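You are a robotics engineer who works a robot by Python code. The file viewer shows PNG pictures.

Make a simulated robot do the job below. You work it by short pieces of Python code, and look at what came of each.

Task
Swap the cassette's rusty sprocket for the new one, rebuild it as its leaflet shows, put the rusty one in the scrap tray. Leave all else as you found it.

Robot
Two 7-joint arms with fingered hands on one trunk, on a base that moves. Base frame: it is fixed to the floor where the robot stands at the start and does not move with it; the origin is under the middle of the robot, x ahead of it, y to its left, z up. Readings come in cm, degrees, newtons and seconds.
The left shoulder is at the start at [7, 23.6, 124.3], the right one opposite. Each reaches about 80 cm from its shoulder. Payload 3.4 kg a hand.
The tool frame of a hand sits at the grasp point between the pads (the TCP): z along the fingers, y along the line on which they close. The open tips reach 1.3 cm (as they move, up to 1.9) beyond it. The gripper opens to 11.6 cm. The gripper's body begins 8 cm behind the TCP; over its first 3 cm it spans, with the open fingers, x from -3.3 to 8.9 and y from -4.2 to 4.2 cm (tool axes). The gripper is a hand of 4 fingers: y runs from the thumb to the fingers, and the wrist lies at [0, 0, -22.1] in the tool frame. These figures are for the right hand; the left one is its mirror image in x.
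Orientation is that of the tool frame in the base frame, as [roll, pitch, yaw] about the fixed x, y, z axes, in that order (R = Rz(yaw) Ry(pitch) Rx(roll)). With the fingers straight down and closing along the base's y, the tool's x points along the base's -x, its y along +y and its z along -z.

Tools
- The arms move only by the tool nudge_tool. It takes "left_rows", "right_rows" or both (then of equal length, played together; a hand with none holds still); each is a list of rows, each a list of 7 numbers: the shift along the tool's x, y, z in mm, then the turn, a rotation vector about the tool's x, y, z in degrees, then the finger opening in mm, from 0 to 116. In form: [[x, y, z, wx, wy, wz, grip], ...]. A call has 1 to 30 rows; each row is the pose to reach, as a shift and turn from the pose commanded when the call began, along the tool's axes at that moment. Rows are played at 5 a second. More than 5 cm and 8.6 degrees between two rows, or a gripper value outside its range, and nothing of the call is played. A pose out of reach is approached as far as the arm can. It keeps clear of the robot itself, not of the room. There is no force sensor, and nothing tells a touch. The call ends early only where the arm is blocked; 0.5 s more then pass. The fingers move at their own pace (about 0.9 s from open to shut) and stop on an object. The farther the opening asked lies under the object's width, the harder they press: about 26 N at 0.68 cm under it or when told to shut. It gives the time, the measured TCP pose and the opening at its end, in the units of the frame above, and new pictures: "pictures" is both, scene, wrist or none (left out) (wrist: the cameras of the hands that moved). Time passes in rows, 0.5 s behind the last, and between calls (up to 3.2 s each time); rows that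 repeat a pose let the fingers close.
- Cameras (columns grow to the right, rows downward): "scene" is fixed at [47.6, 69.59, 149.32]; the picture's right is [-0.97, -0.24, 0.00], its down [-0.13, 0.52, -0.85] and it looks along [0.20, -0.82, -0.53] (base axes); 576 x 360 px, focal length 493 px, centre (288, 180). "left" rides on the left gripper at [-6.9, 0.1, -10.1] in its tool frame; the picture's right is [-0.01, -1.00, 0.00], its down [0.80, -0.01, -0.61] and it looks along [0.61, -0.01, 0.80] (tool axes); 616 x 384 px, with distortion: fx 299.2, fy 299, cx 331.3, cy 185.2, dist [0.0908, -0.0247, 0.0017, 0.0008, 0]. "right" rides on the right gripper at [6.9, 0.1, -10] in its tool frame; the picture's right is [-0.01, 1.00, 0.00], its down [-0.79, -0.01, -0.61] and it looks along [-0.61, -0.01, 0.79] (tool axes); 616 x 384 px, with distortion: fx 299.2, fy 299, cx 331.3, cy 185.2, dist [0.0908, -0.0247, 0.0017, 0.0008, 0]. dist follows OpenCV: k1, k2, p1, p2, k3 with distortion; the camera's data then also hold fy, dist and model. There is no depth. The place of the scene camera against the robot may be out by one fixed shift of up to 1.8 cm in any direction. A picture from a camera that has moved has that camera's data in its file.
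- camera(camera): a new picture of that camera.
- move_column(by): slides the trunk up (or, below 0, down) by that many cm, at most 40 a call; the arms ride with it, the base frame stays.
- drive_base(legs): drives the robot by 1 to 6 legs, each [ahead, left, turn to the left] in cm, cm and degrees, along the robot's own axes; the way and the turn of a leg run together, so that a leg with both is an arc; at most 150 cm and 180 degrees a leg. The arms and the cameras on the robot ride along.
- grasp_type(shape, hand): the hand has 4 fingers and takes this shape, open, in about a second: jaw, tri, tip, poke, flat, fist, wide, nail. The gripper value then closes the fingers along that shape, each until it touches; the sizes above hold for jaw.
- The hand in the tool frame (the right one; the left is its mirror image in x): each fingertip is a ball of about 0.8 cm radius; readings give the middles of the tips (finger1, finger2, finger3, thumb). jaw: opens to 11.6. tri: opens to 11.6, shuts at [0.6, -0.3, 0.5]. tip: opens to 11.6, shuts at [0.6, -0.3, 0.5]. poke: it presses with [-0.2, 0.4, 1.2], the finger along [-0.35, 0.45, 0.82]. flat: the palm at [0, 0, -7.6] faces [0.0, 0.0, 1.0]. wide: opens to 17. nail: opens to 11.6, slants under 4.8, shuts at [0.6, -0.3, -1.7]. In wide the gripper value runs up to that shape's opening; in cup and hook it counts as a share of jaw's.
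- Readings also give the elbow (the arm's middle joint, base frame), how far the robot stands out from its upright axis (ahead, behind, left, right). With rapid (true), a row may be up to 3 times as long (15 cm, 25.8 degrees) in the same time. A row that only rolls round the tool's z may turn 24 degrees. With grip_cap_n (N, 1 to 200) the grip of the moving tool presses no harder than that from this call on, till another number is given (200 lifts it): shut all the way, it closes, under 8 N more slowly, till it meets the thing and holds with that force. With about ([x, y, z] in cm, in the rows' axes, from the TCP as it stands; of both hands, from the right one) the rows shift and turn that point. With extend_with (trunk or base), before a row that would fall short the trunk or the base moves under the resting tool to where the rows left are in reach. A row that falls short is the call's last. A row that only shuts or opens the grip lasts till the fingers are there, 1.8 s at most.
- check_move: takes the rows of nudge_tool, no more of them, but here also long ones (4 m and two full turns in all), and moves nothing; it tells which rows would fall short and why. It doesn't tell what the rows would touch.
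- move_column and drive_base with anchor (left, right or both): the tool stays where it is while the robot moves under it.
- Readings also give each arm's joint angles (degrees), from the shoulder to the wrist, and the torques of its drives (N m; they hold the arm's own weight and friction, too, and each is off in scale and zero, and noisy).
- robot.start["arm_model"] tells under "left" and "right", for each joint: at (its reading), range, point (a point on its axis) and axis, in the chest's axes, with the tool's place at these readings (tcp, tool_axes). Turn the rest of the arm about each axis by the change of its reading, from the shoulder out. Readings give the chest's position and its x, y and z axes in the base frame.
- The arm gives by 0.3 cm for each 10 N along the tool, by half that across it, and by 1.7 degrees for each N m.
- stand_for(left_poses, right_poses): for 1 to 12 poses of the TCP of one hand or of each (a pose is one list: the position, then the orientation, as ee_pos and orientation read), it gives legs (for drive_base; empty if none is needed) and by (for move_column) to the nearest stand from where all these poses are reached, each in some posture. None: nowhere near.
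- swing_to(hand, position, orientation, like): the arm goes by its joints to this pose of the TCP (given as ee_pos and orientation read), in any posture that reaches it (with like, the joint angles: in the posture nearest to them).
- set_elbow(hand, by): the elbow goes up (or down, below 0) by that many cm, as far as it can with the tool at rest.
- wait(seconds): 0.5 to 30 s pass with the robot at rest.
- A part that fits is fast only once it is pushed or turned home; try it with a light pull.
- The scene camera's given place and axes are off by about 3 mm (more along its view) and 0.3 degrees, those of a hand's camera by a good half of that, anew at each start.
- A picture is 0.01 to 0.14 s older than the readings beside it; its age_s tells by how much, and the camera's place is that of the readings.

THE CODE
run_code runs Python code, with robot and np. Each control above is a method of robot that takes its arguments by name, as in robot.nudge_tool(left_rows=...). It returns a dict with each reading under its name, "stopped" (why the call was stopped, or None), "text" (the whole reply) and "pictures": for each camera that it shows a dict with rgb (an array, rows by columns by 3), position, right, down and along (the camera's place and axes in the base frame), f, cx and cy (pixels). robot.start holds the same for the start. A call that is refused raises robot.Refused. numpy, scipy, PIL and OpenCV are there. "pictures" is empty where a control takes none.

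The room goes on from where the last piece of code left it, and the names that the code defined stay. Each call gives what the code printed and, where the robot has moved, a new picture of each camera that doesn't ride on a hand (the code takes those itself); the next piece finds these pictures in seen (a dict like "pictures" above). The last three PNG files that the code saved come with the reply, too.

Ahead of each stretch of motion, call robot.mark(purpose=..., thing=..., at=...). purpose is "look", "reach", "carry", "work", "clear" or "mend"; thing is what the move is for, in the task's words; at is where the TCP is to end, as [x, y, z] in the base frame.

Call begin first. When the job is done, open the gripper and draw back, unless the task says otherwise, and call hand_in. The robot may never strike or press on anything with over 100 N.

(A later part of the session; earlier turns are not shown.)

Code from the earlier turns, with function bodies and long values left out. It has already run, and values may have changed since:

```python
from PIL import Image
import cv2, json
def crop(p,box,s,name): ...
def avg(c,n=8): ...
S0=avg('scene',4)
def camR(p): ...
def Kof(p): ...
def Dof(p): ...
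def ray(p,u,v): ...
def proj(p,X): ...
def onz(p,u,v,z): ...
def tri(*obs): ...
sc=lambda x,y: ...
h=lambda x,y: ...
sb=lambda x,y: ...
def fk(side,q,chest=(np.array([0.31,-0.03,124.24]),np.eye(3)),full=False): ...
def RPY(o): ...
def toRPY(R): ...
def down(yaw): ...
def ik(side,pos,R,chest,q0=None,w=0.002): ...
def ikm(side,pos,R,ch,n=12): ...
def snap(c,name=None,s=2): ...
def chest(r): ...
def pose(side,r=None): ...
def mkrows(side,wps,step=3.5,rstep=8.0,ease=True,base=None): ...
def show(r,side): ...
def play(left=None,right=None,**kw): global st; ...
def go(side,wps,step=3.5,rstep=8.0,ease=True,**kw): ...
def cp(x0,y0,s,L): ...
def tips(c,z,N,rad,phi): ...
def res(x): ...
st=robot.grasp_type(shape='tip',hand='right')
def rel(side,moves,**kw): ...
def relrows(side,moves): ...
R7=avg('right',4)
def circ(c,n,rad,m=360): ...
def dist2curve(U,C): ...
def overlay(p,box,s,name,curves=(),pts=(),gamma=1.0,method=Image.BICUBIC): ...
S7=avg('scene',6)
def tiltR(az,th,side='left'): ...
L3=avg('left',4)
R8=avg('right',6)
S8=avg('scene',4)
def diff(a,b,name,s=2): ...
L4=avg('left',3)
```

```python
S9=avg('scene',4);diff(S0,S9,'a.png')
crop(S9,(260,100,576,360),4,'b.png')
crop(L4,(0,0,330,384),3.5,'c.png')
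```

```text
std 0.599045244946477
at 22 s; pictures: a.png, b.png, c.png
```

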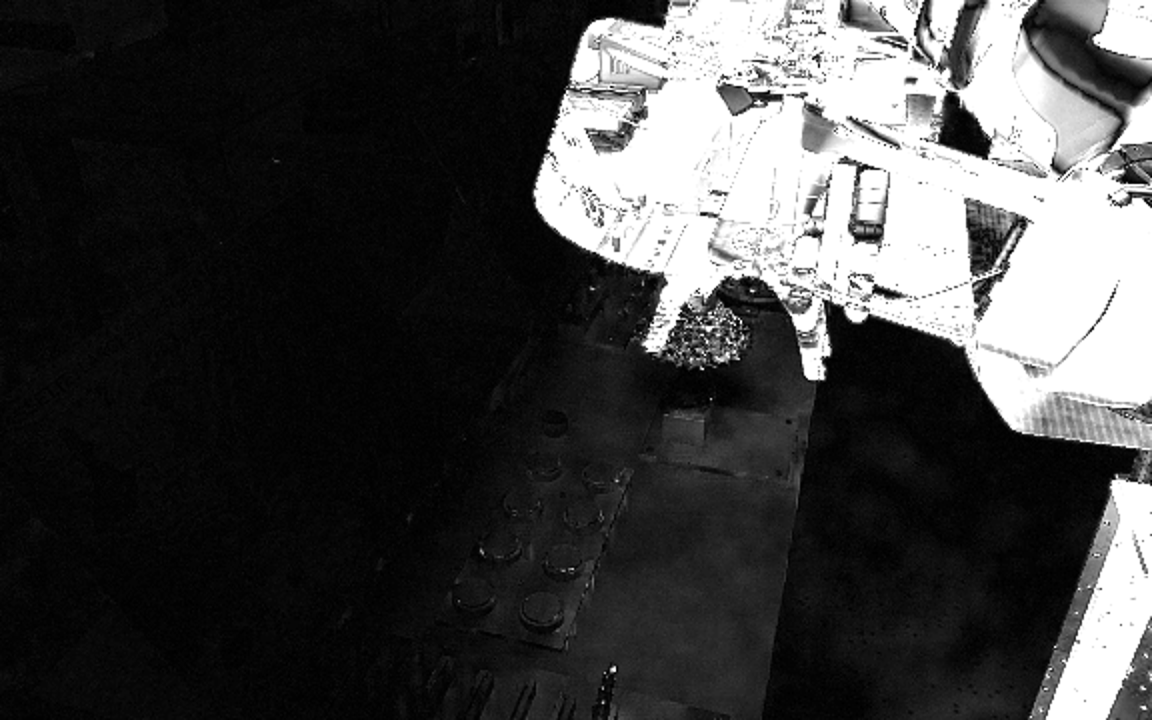

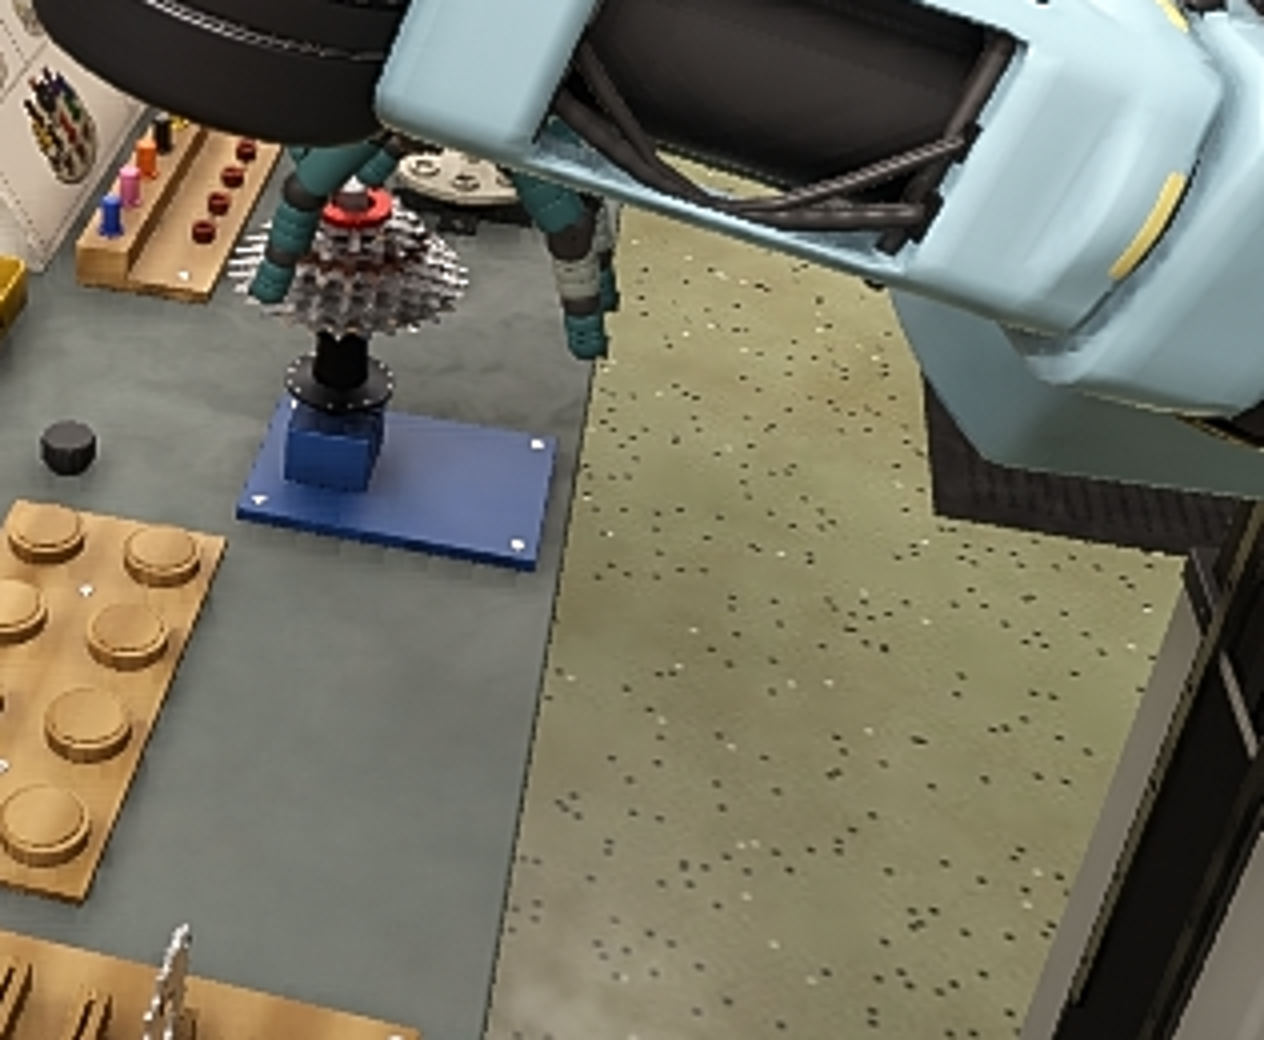

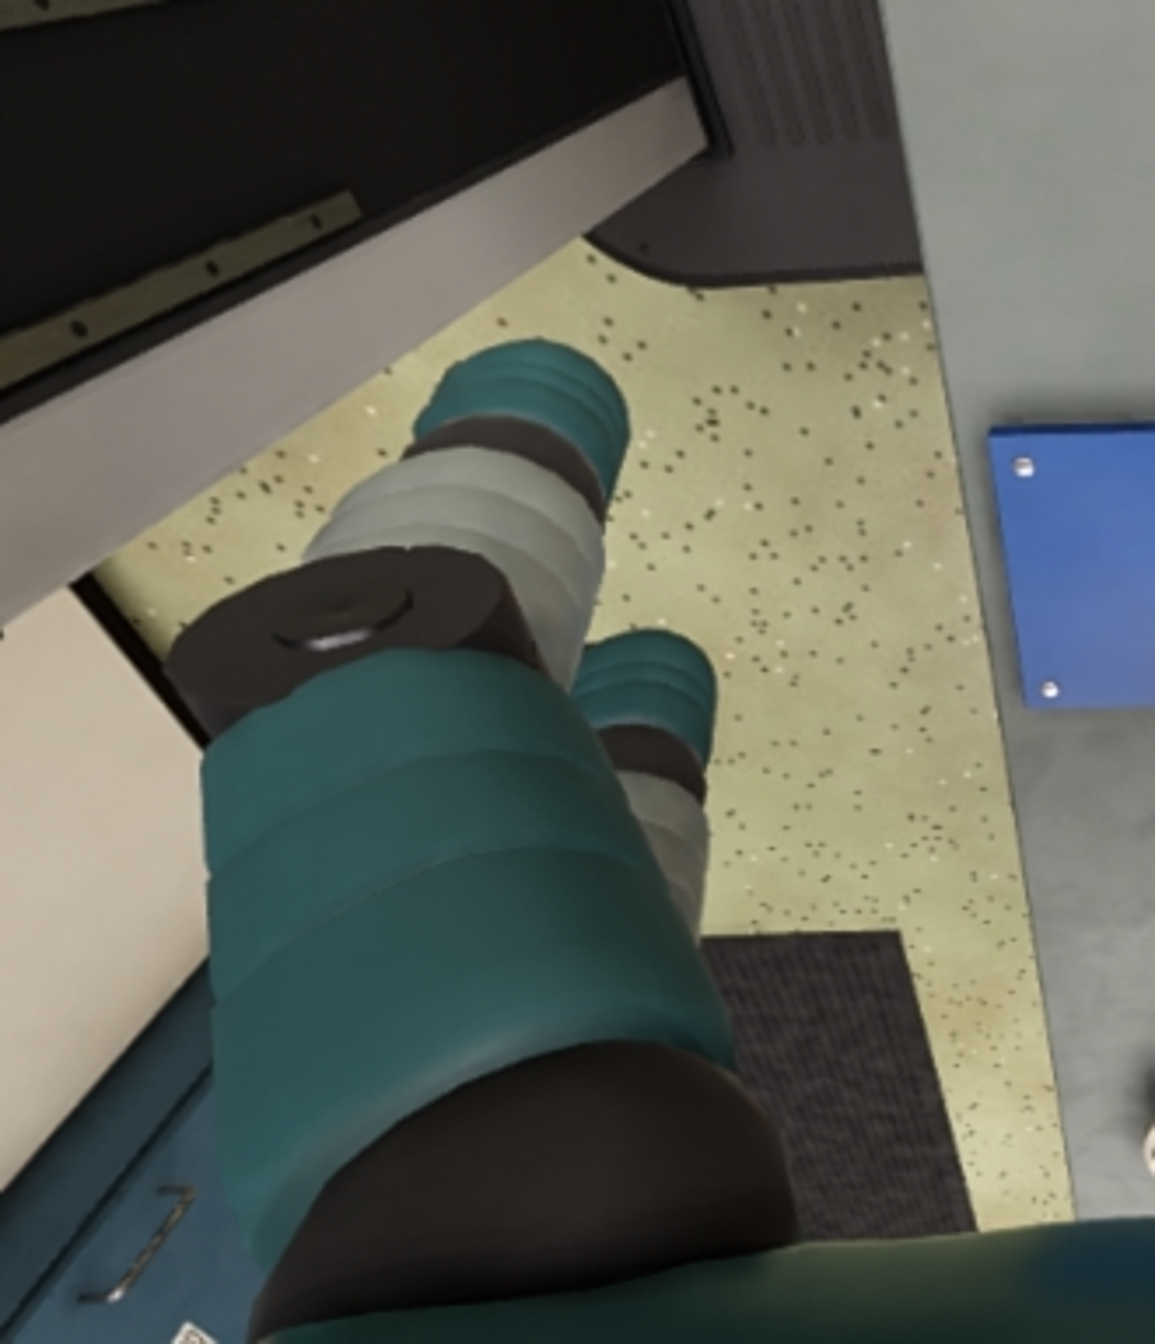

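```python
ch=chest(st)
tR=(np.array([46,-42,114.]),down(-140));tL=(np.array([46,20,114.]),down(-80))
print(ik('right',*tR,ch,st['right_joint angles']),ik('left',*tL,ch,st['left_joint angles']))
rr=mkrows('right',[([57,-18,111],None,30),(*tR,116)]);rl=mkrows('left',[(*tL,116)])
n=max(len(rr),len(rl));rr+=[rr[-1]]*(n-len(rr));rl+=[rl[-1]]*(n-len(rl))
print(robot.check_move(left_rows=rl,right_rows=rr)['text'])
```

```text
(array([100.89, 114.6 , -71.05, 139.05, -70.3 , 112.  ,  77.7 ]), np.float64(0.0010248366741077849)) (array([115.21,  74.75, -84.57, 141.  , -56.51, 105.23,  81.05]), np.float64(3.1158991154730065))
left hand would fall short: row 6, 7, 8, 9, 10, 11 (row 6: joint 4 at its end (1 is at the shoulder); short by 2.8 cm and 2.0 degrees; the last pose is in reach with the trunk moved by -5.0 cm; with extend_with the robot looks for a place from which the rows are in reach)
left fingertips at the last pose, as now bent (base frame): [[39.2, 20.8, 113.5], [39.9, 17.1, 113.5], [52.9, 19.4, 113.5], [52.2, 23.1, 113.5]]
right fingertips at the last pose, as now bent (base frame): [[43.7, -42.1, 113.5], [46.7, -39.7, 113.5], [48.3, -41.7, 113.5], [45.4, -44.1, 113.5]]
at 22 s; pictures: scene
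```

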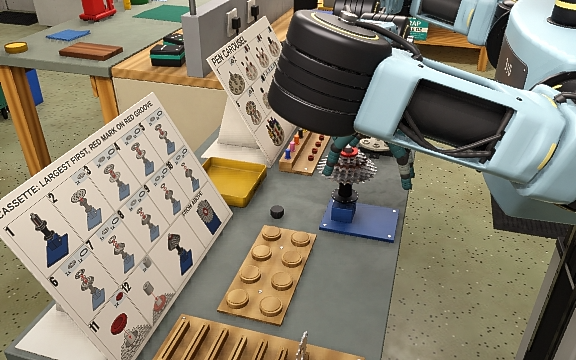

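```python
tR=(np.array([49,-42,113.]),down(-140));tL=(np.array([47,38,112.]),down(-75))
print(ik('right',*tR,ch,st['right_joint angles']),ik('left',*tL,ch,st['left_joint angles']))
rr=mkrows('right',[([57,-18,111],None,40),([55,-32,113],down(-120),90),(*tR,116)]);rl=mkrows('left',[([53,22,110],down(-85),116),(*tL,116)])
n=max(len(rr),len(rl));rr+=[rr[-1]]*(n-len(rr));rl+=[rl[-1]]*(n-len(rl))
t=robot.check_move(left_rows=rl,right_rows=rr)['text'];print(t)
if 'short' not in t:
    robot.mark(purpose='mend',thing='end cap',at=tR[0].tolist())
    play(left=rl,right=rr)
    L5=avg('left',3);R9=avg('right',5);crop(L5,(0,0,616,384),2.5,'a.png');crop(R9,(0,0,616,384),2.5,'b.png')
```

```text
(array([103.95, 108.53, -78.16, 135.31, -74.68, 110.58,  79.25]), np.float64(0.0009283237654557862)) (array([108.28, 114.65, -82.48, 136.68, -77.18, 112.  ,  38.89]), np.float64(0.0019005952861805655))
every row is in reach
left fingertips at the last pose, as now bent (base frame): [[40.2, 38.2, 111.4], [41.1, 34.6, 111.4], [53.9, 38.0, 111.5], [52.9, 41.7, 111.5]]
right fingertips at the last pose, as now bent (base frame): [[46.7, -42.1, 112.5], [49.7, -39.7, 112.5], [51.3, -41.7, 112.5], [48.4, -44.1, 112.5]]
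left t 27.9 pos [47.1, 38.2, 111.91] ori [179.9, 0.0, -75.0] w 11.59 q [108.4, 115.0, -82.8, 136.5, -77.5, 112.1, 38.3] stopped None
right t 27.9 pos [49.09, -41.85, 113.1] ori [179.8, 0.0, -139.9] w 11.52 q [103.3, 108.5, -77.7, 135.5, -74.3, 110.2, 79.5] stopped None
std 1.9568689723257828
std 6.793260988672001
at 28 s; pictures: scene, a.png, b.png
```

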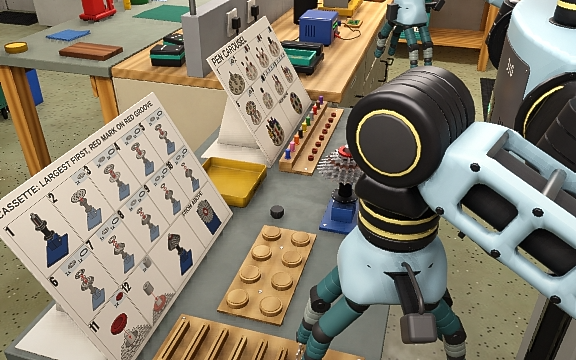

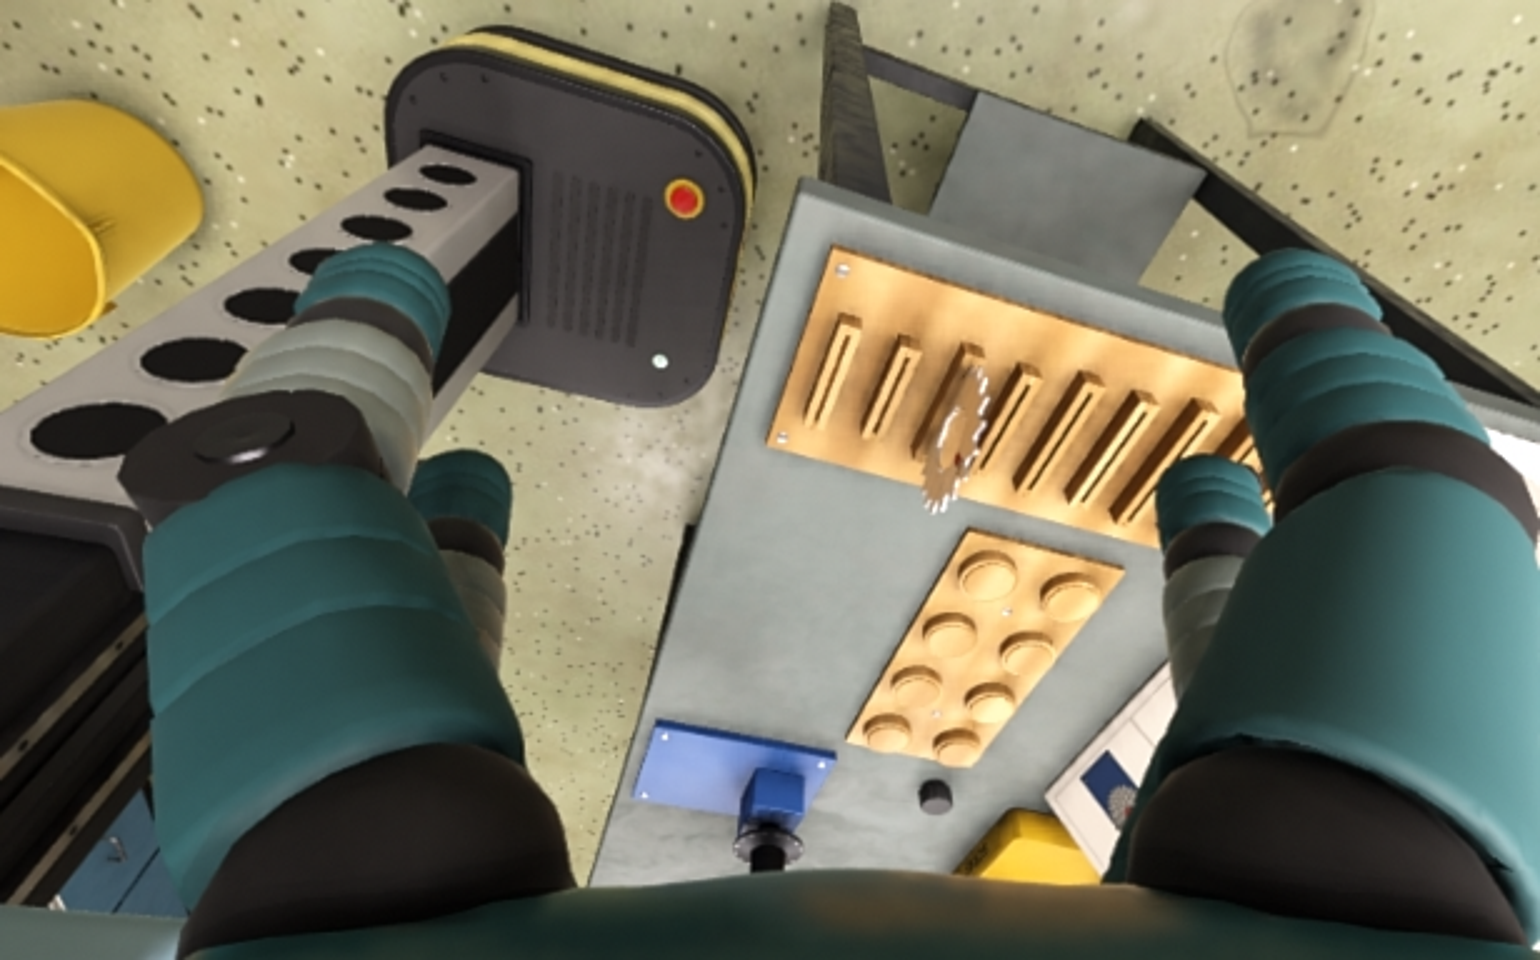

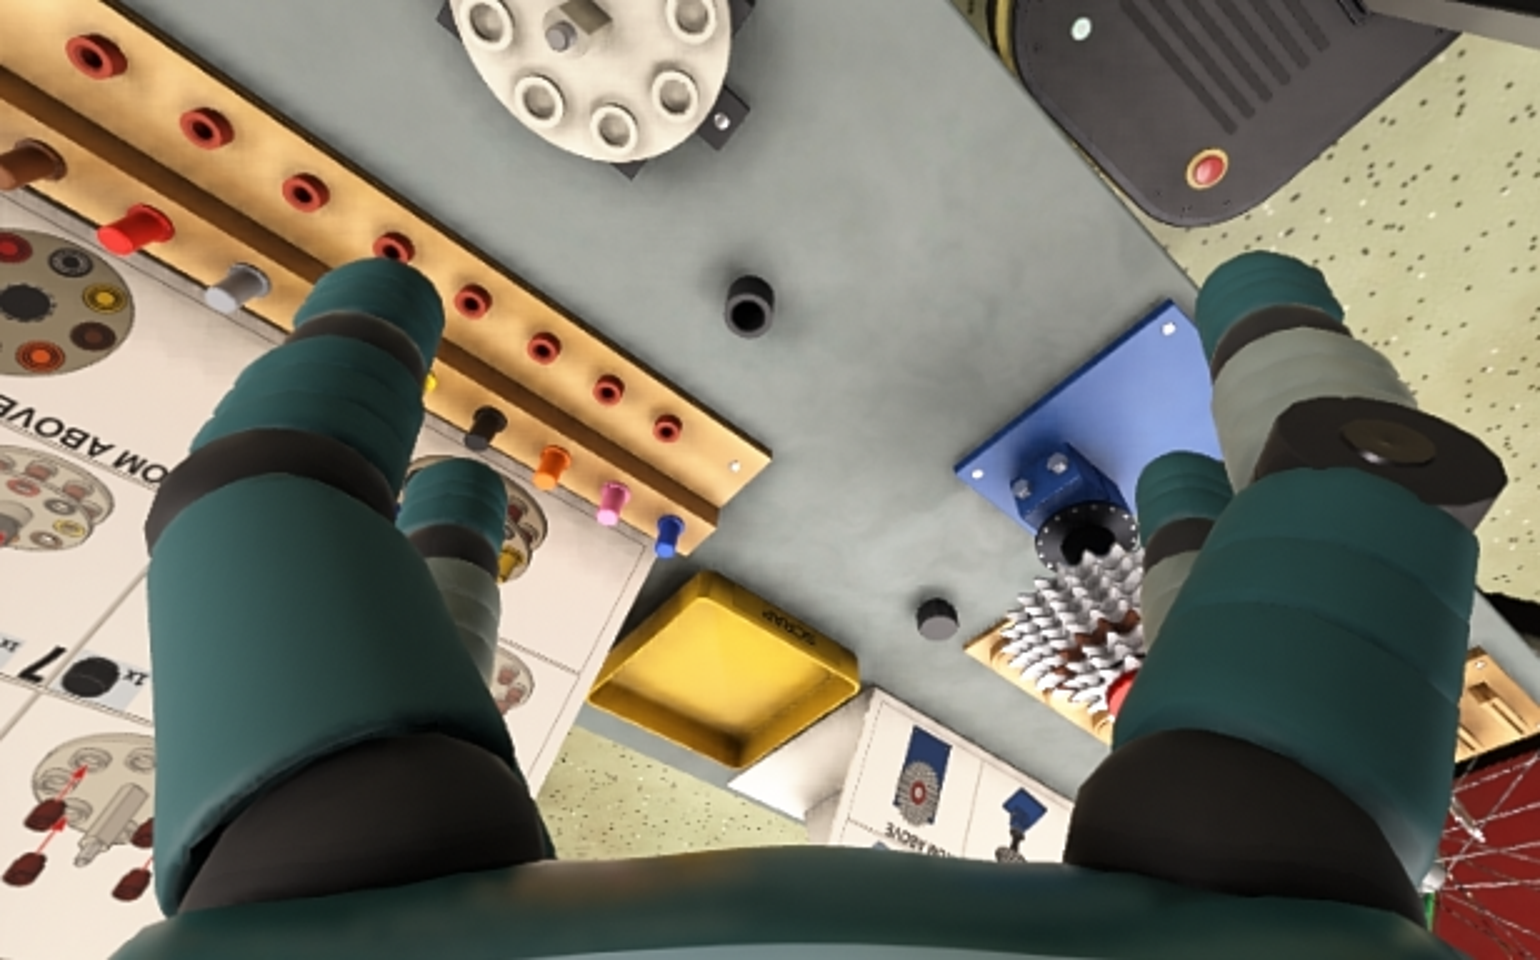

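```python
L5=avg('left',8);R9=avg('right',10)
crop(L5,(0,0,340,200),4.6,'a.png');crop(L5,(170,120,320,360),5,'b.png');crop(R9,(440,0,616,260),5,'c.png')
```

```text
std 3.4541278242277715
std 5.154376503775422
at 28 s; pictures: a.png, b.png, c.png
```

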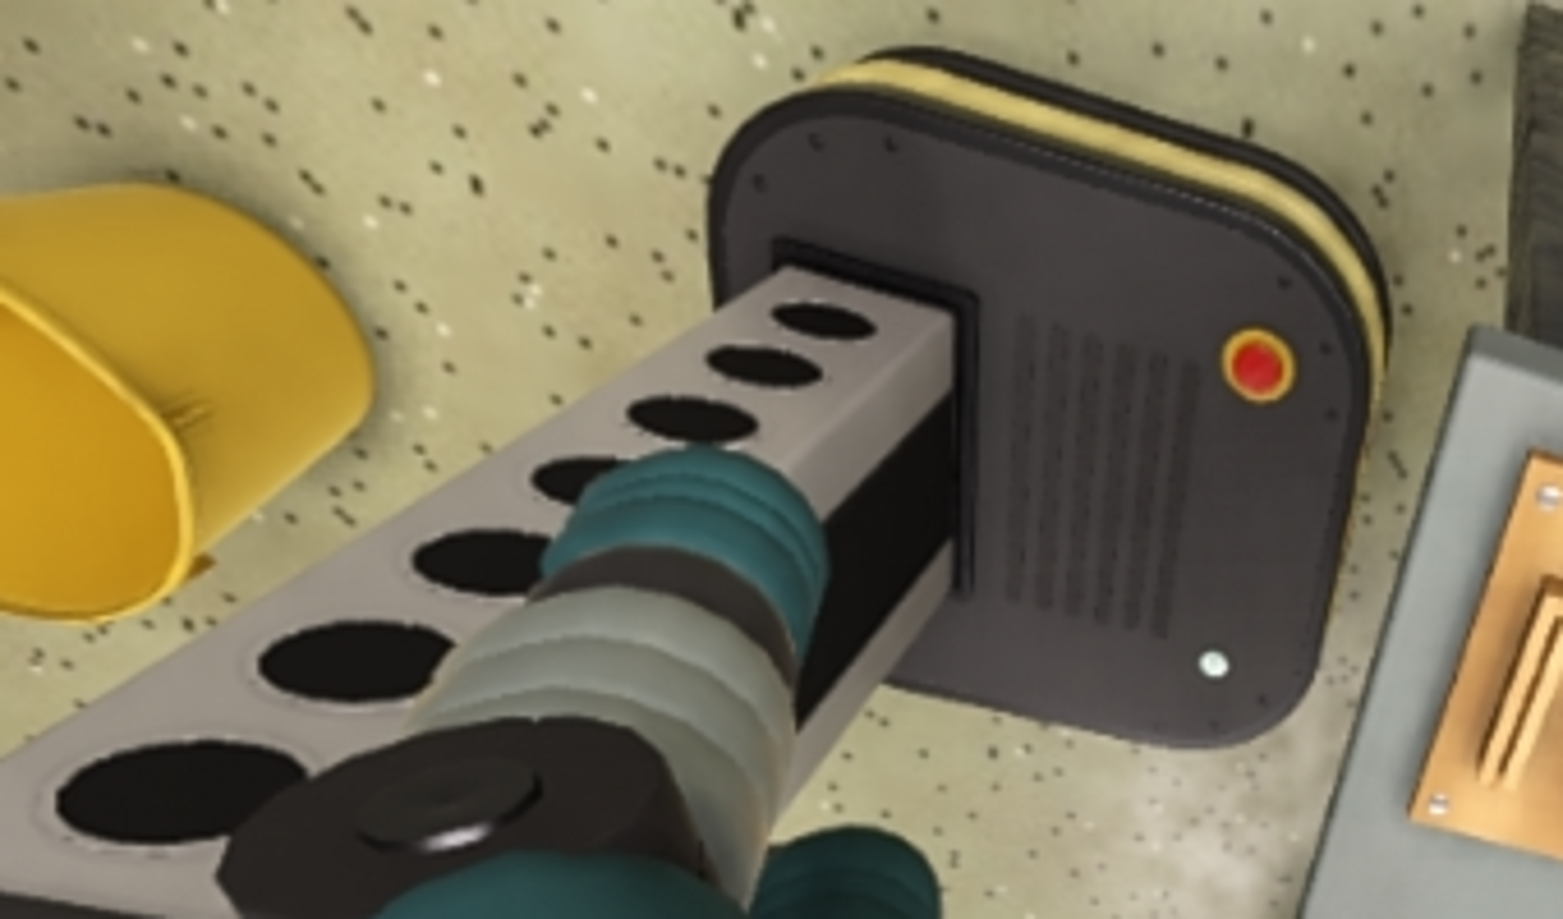

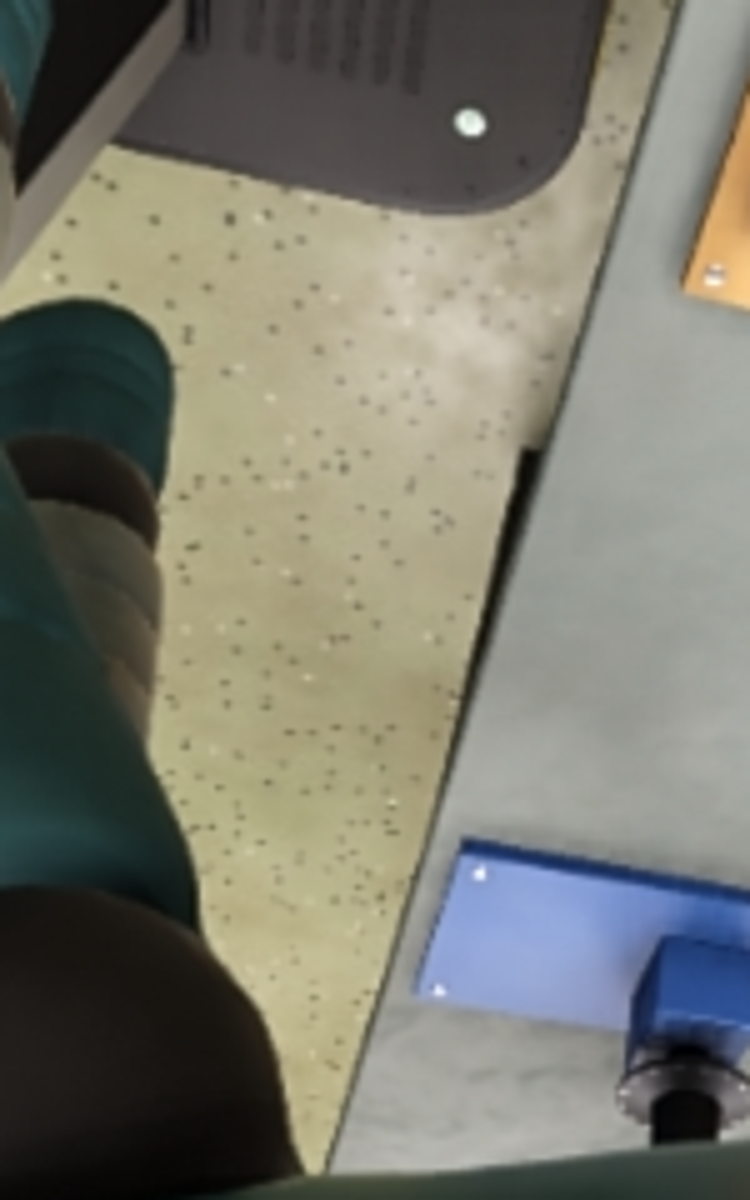

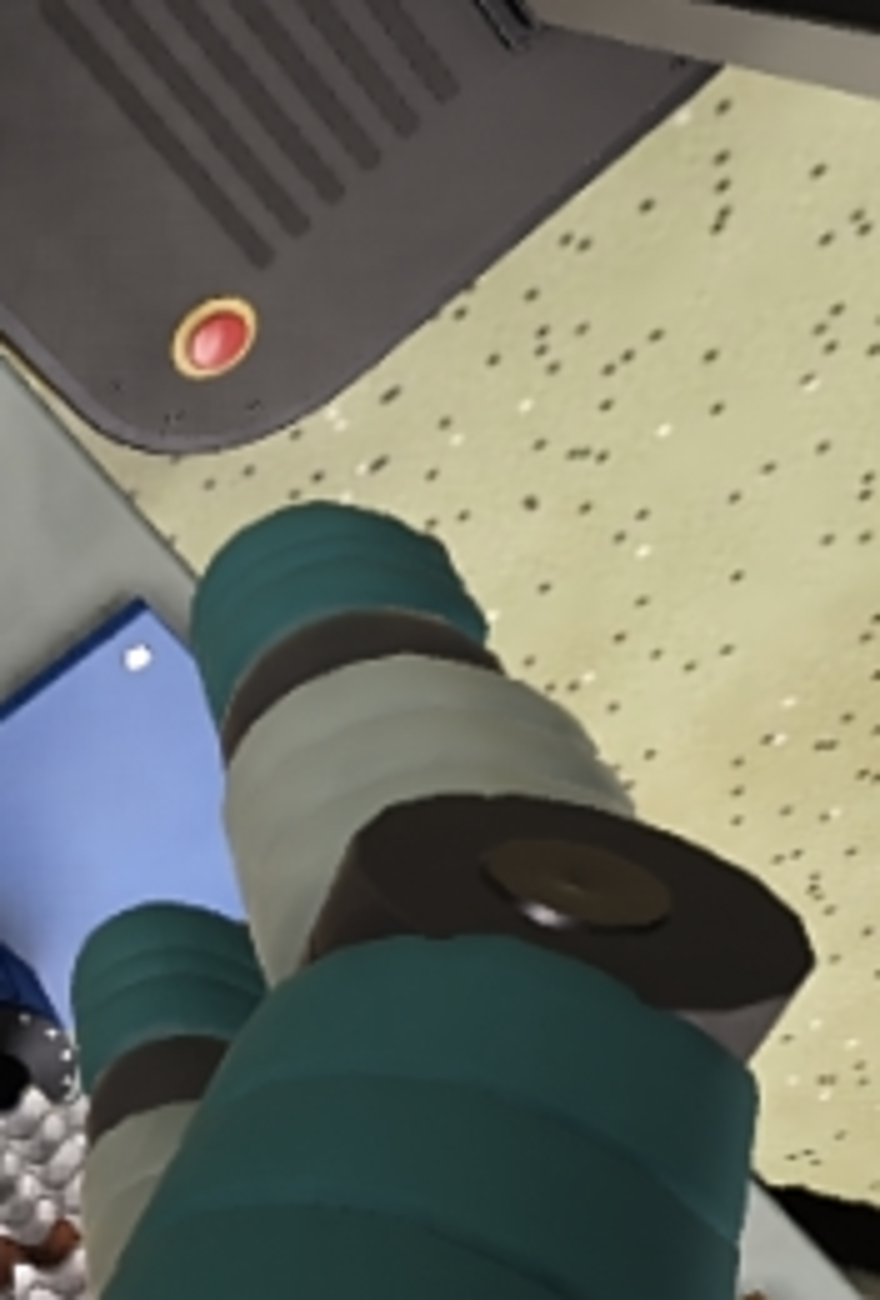

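```python
def ortho(p,z,xr,yr,ppc):
    xs=np.arange(xr[1],xr[0],-1/ppc);ys=np.arange(yr[1],yr[0],-1/ppc)
    X,Y=np.meshgrid(xs,ys,indexing='ij');Pts=np.c_[X.ravel(),Y.ravel(),np.full(X.size,z)]
    Xc=(Pts-p['position'])@camR(p).T;ok=Xc[:,2]>1e-3
    x=Xc[:,0]/np.maximum(Xc[:,2],1e-3);y=Xc[:,1]/np.maximum(Xc[:,2],1e-3);r2=x*x+y*y;ok&=r2<2.2
    k1,k2,p1,p2,k3=Dof(p);f=1+k1*r2+k2*r2*r2
    xd=x*f+2*p1*x*y+p2*(r2+2*x*x);yd=y*f+p1*(r2+2*y*y)+2*p2*x*y
    K=Kof(p);u=np.where(ok,K[0,0]*xd+K[0,2],-99);v=np.where(ok,K[1,1]*yd+K[1,2],-99)
    return cv2.remap(p['rgb'],u.reshape(X.shape).astype(np.float32),v.reshape(X.shape).astype(np.float32),cv2.INTER_CUBIC)
S10=avg('scene',3)
ims=[ortho(p,0,(-80,110),(-150,110),2) for p in [R8,L3,L4,L5,R9,S9]]
Image.fromarray(np.vstack([np.hstack(ims[:3]),np.hstack(ims[3:])])).save('a.png')
crop(S10,(250,60,420,200),7,'b.png')
```

```text
std 0.532016053415572
at 28 s; pictures: a.png, b.png
```

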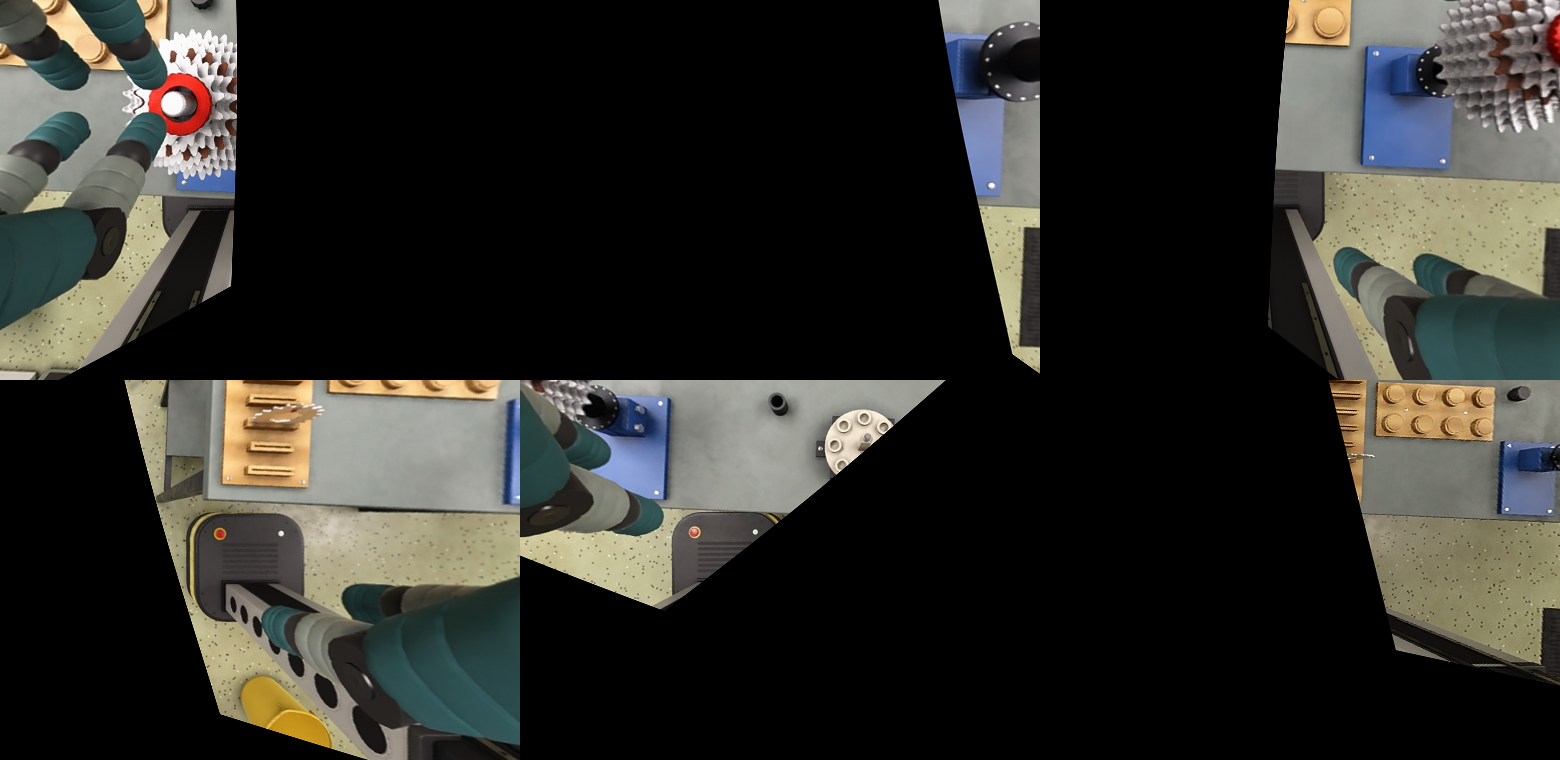

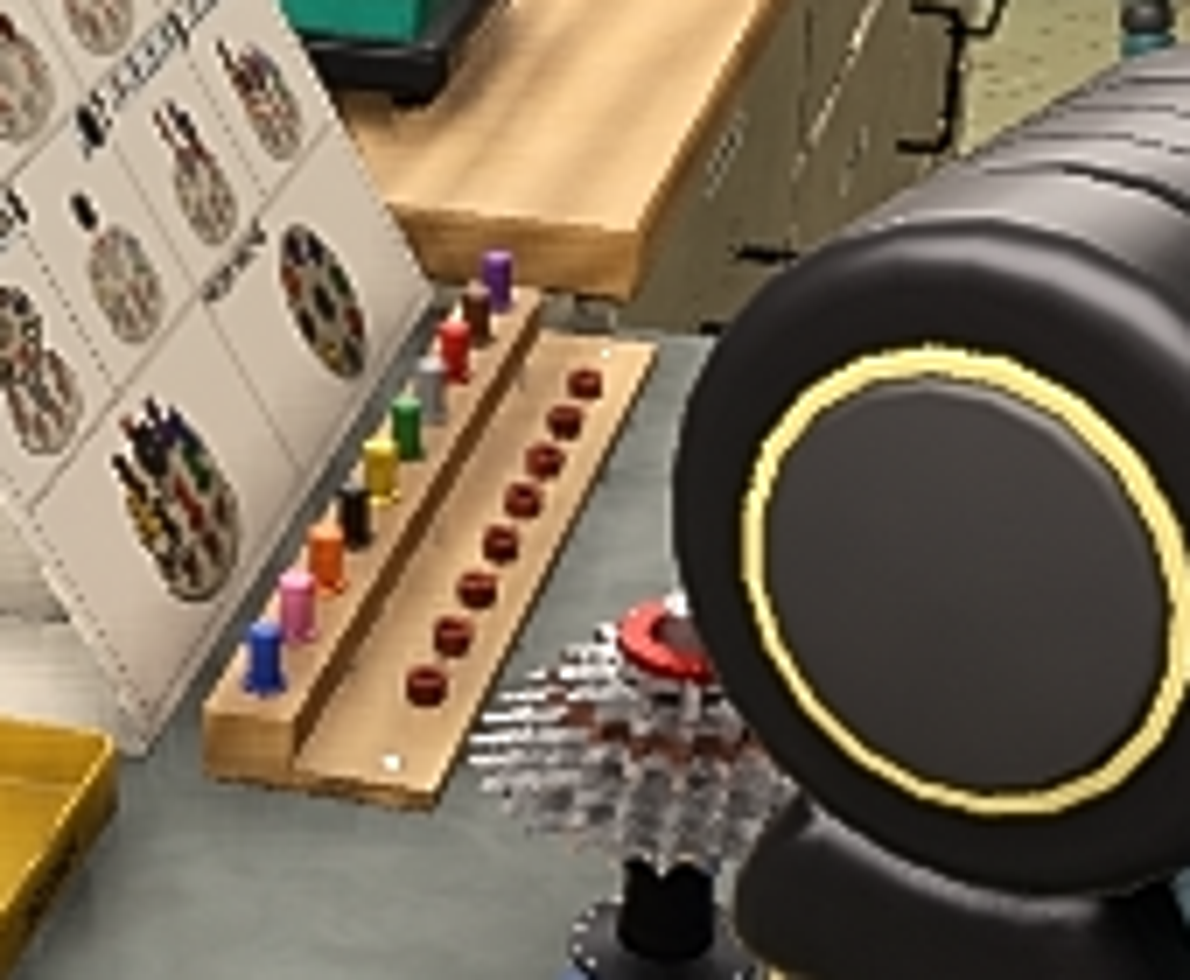

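```python
tR=(np.array([42,-52,110.]),down(-20))
rr=mkrows('right',[(*tR,116)],rstep=8.4)
t=robot.check_move(right_rows=rr)['text'];print(t)
if 'short' not in t:
    robot.mark(purpose='mend',thing='end cap',at=tR[0].tolist())
    play(right=rr)
    R10=avg('right',8);crop(R10,(0,0,616,384),2.5,'b.png')
```

```text
every row is in reach
right fingertips at the last pose, as now bent (base frame): [[41.5, -58.9, 109.5], [37.9, -57.6, 109.4], [42.4, -45.2, 109.4], [46.0, -46.5, 109.4]]
right t 31.6 pos [41.98, -52.05, 109.99] ori [-179.9, 0.1, -20.2] w 11.52 q [87.5, 133.7, -73.7, 130.5, -79.0, 99.9, -71.7] stopped None
std 3.0840944143937112
at 32 s; pictures: scene, b.png
```

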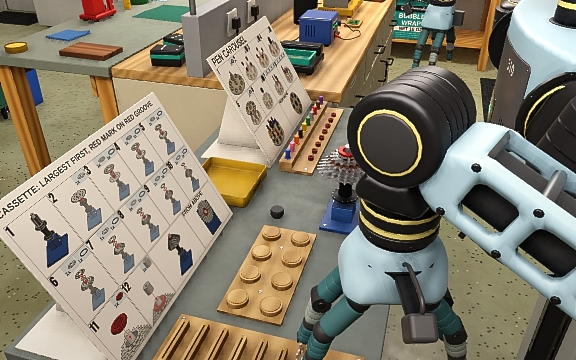

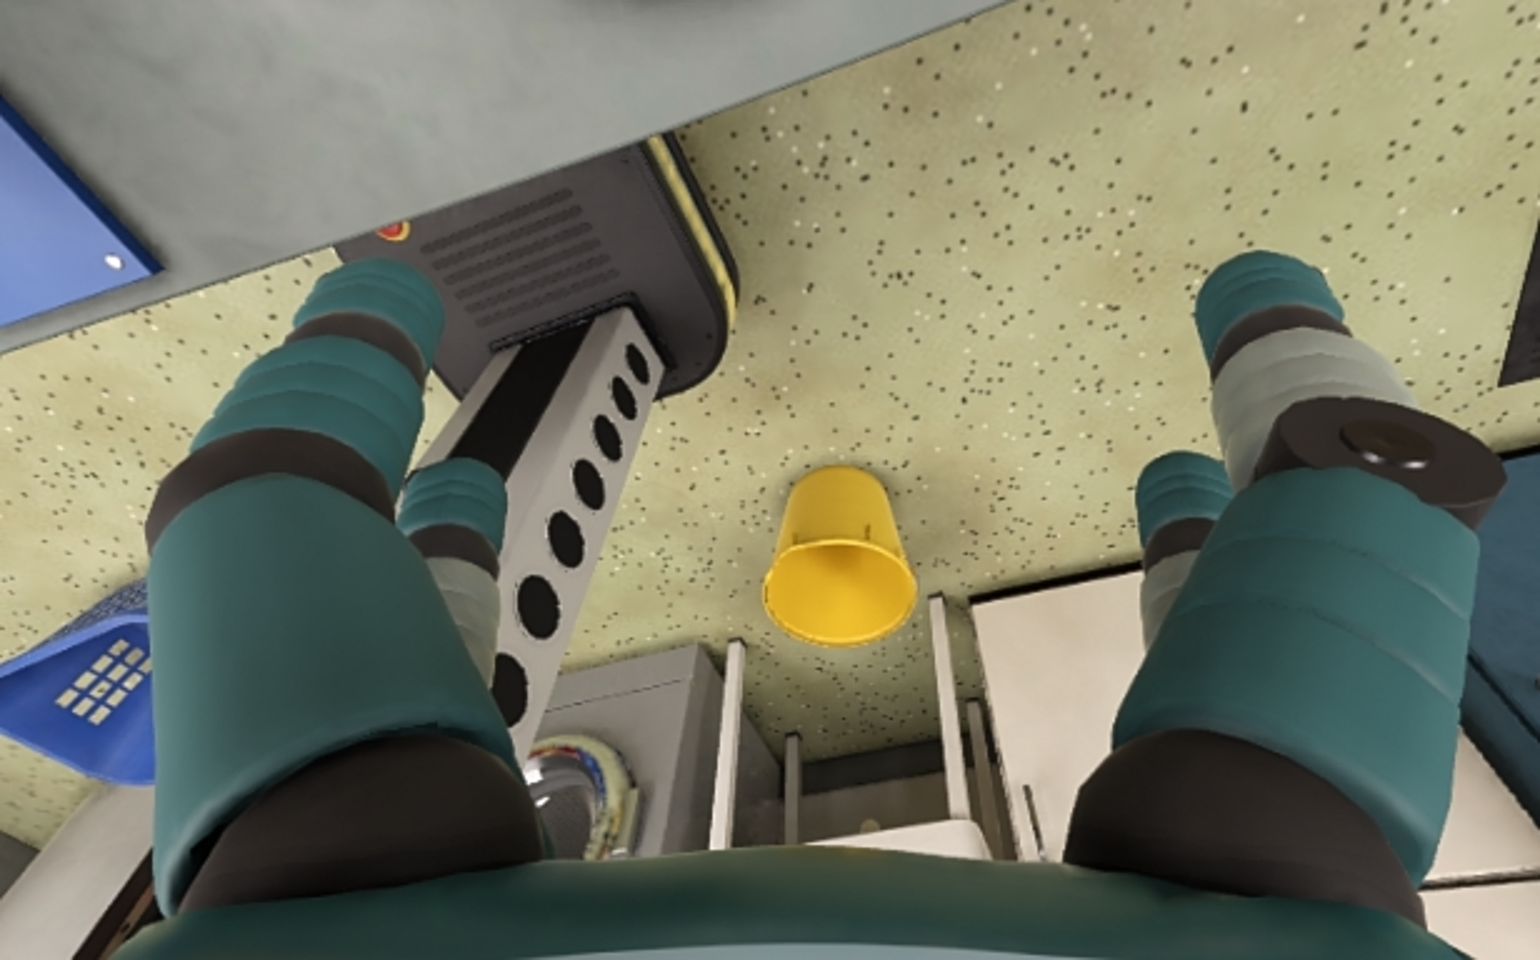

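```python
R10=avg('right',16)
crop(R10,(240,0,616,200),4.2,'a.png');crop(R10,(210,150,480,345),5.5,'b.png');crop(R10,(0,90,200,340),5,'c.png')
```

```text
std 6.137509616146975
at 32 s; pictures: a.png, b.png, c.png
```

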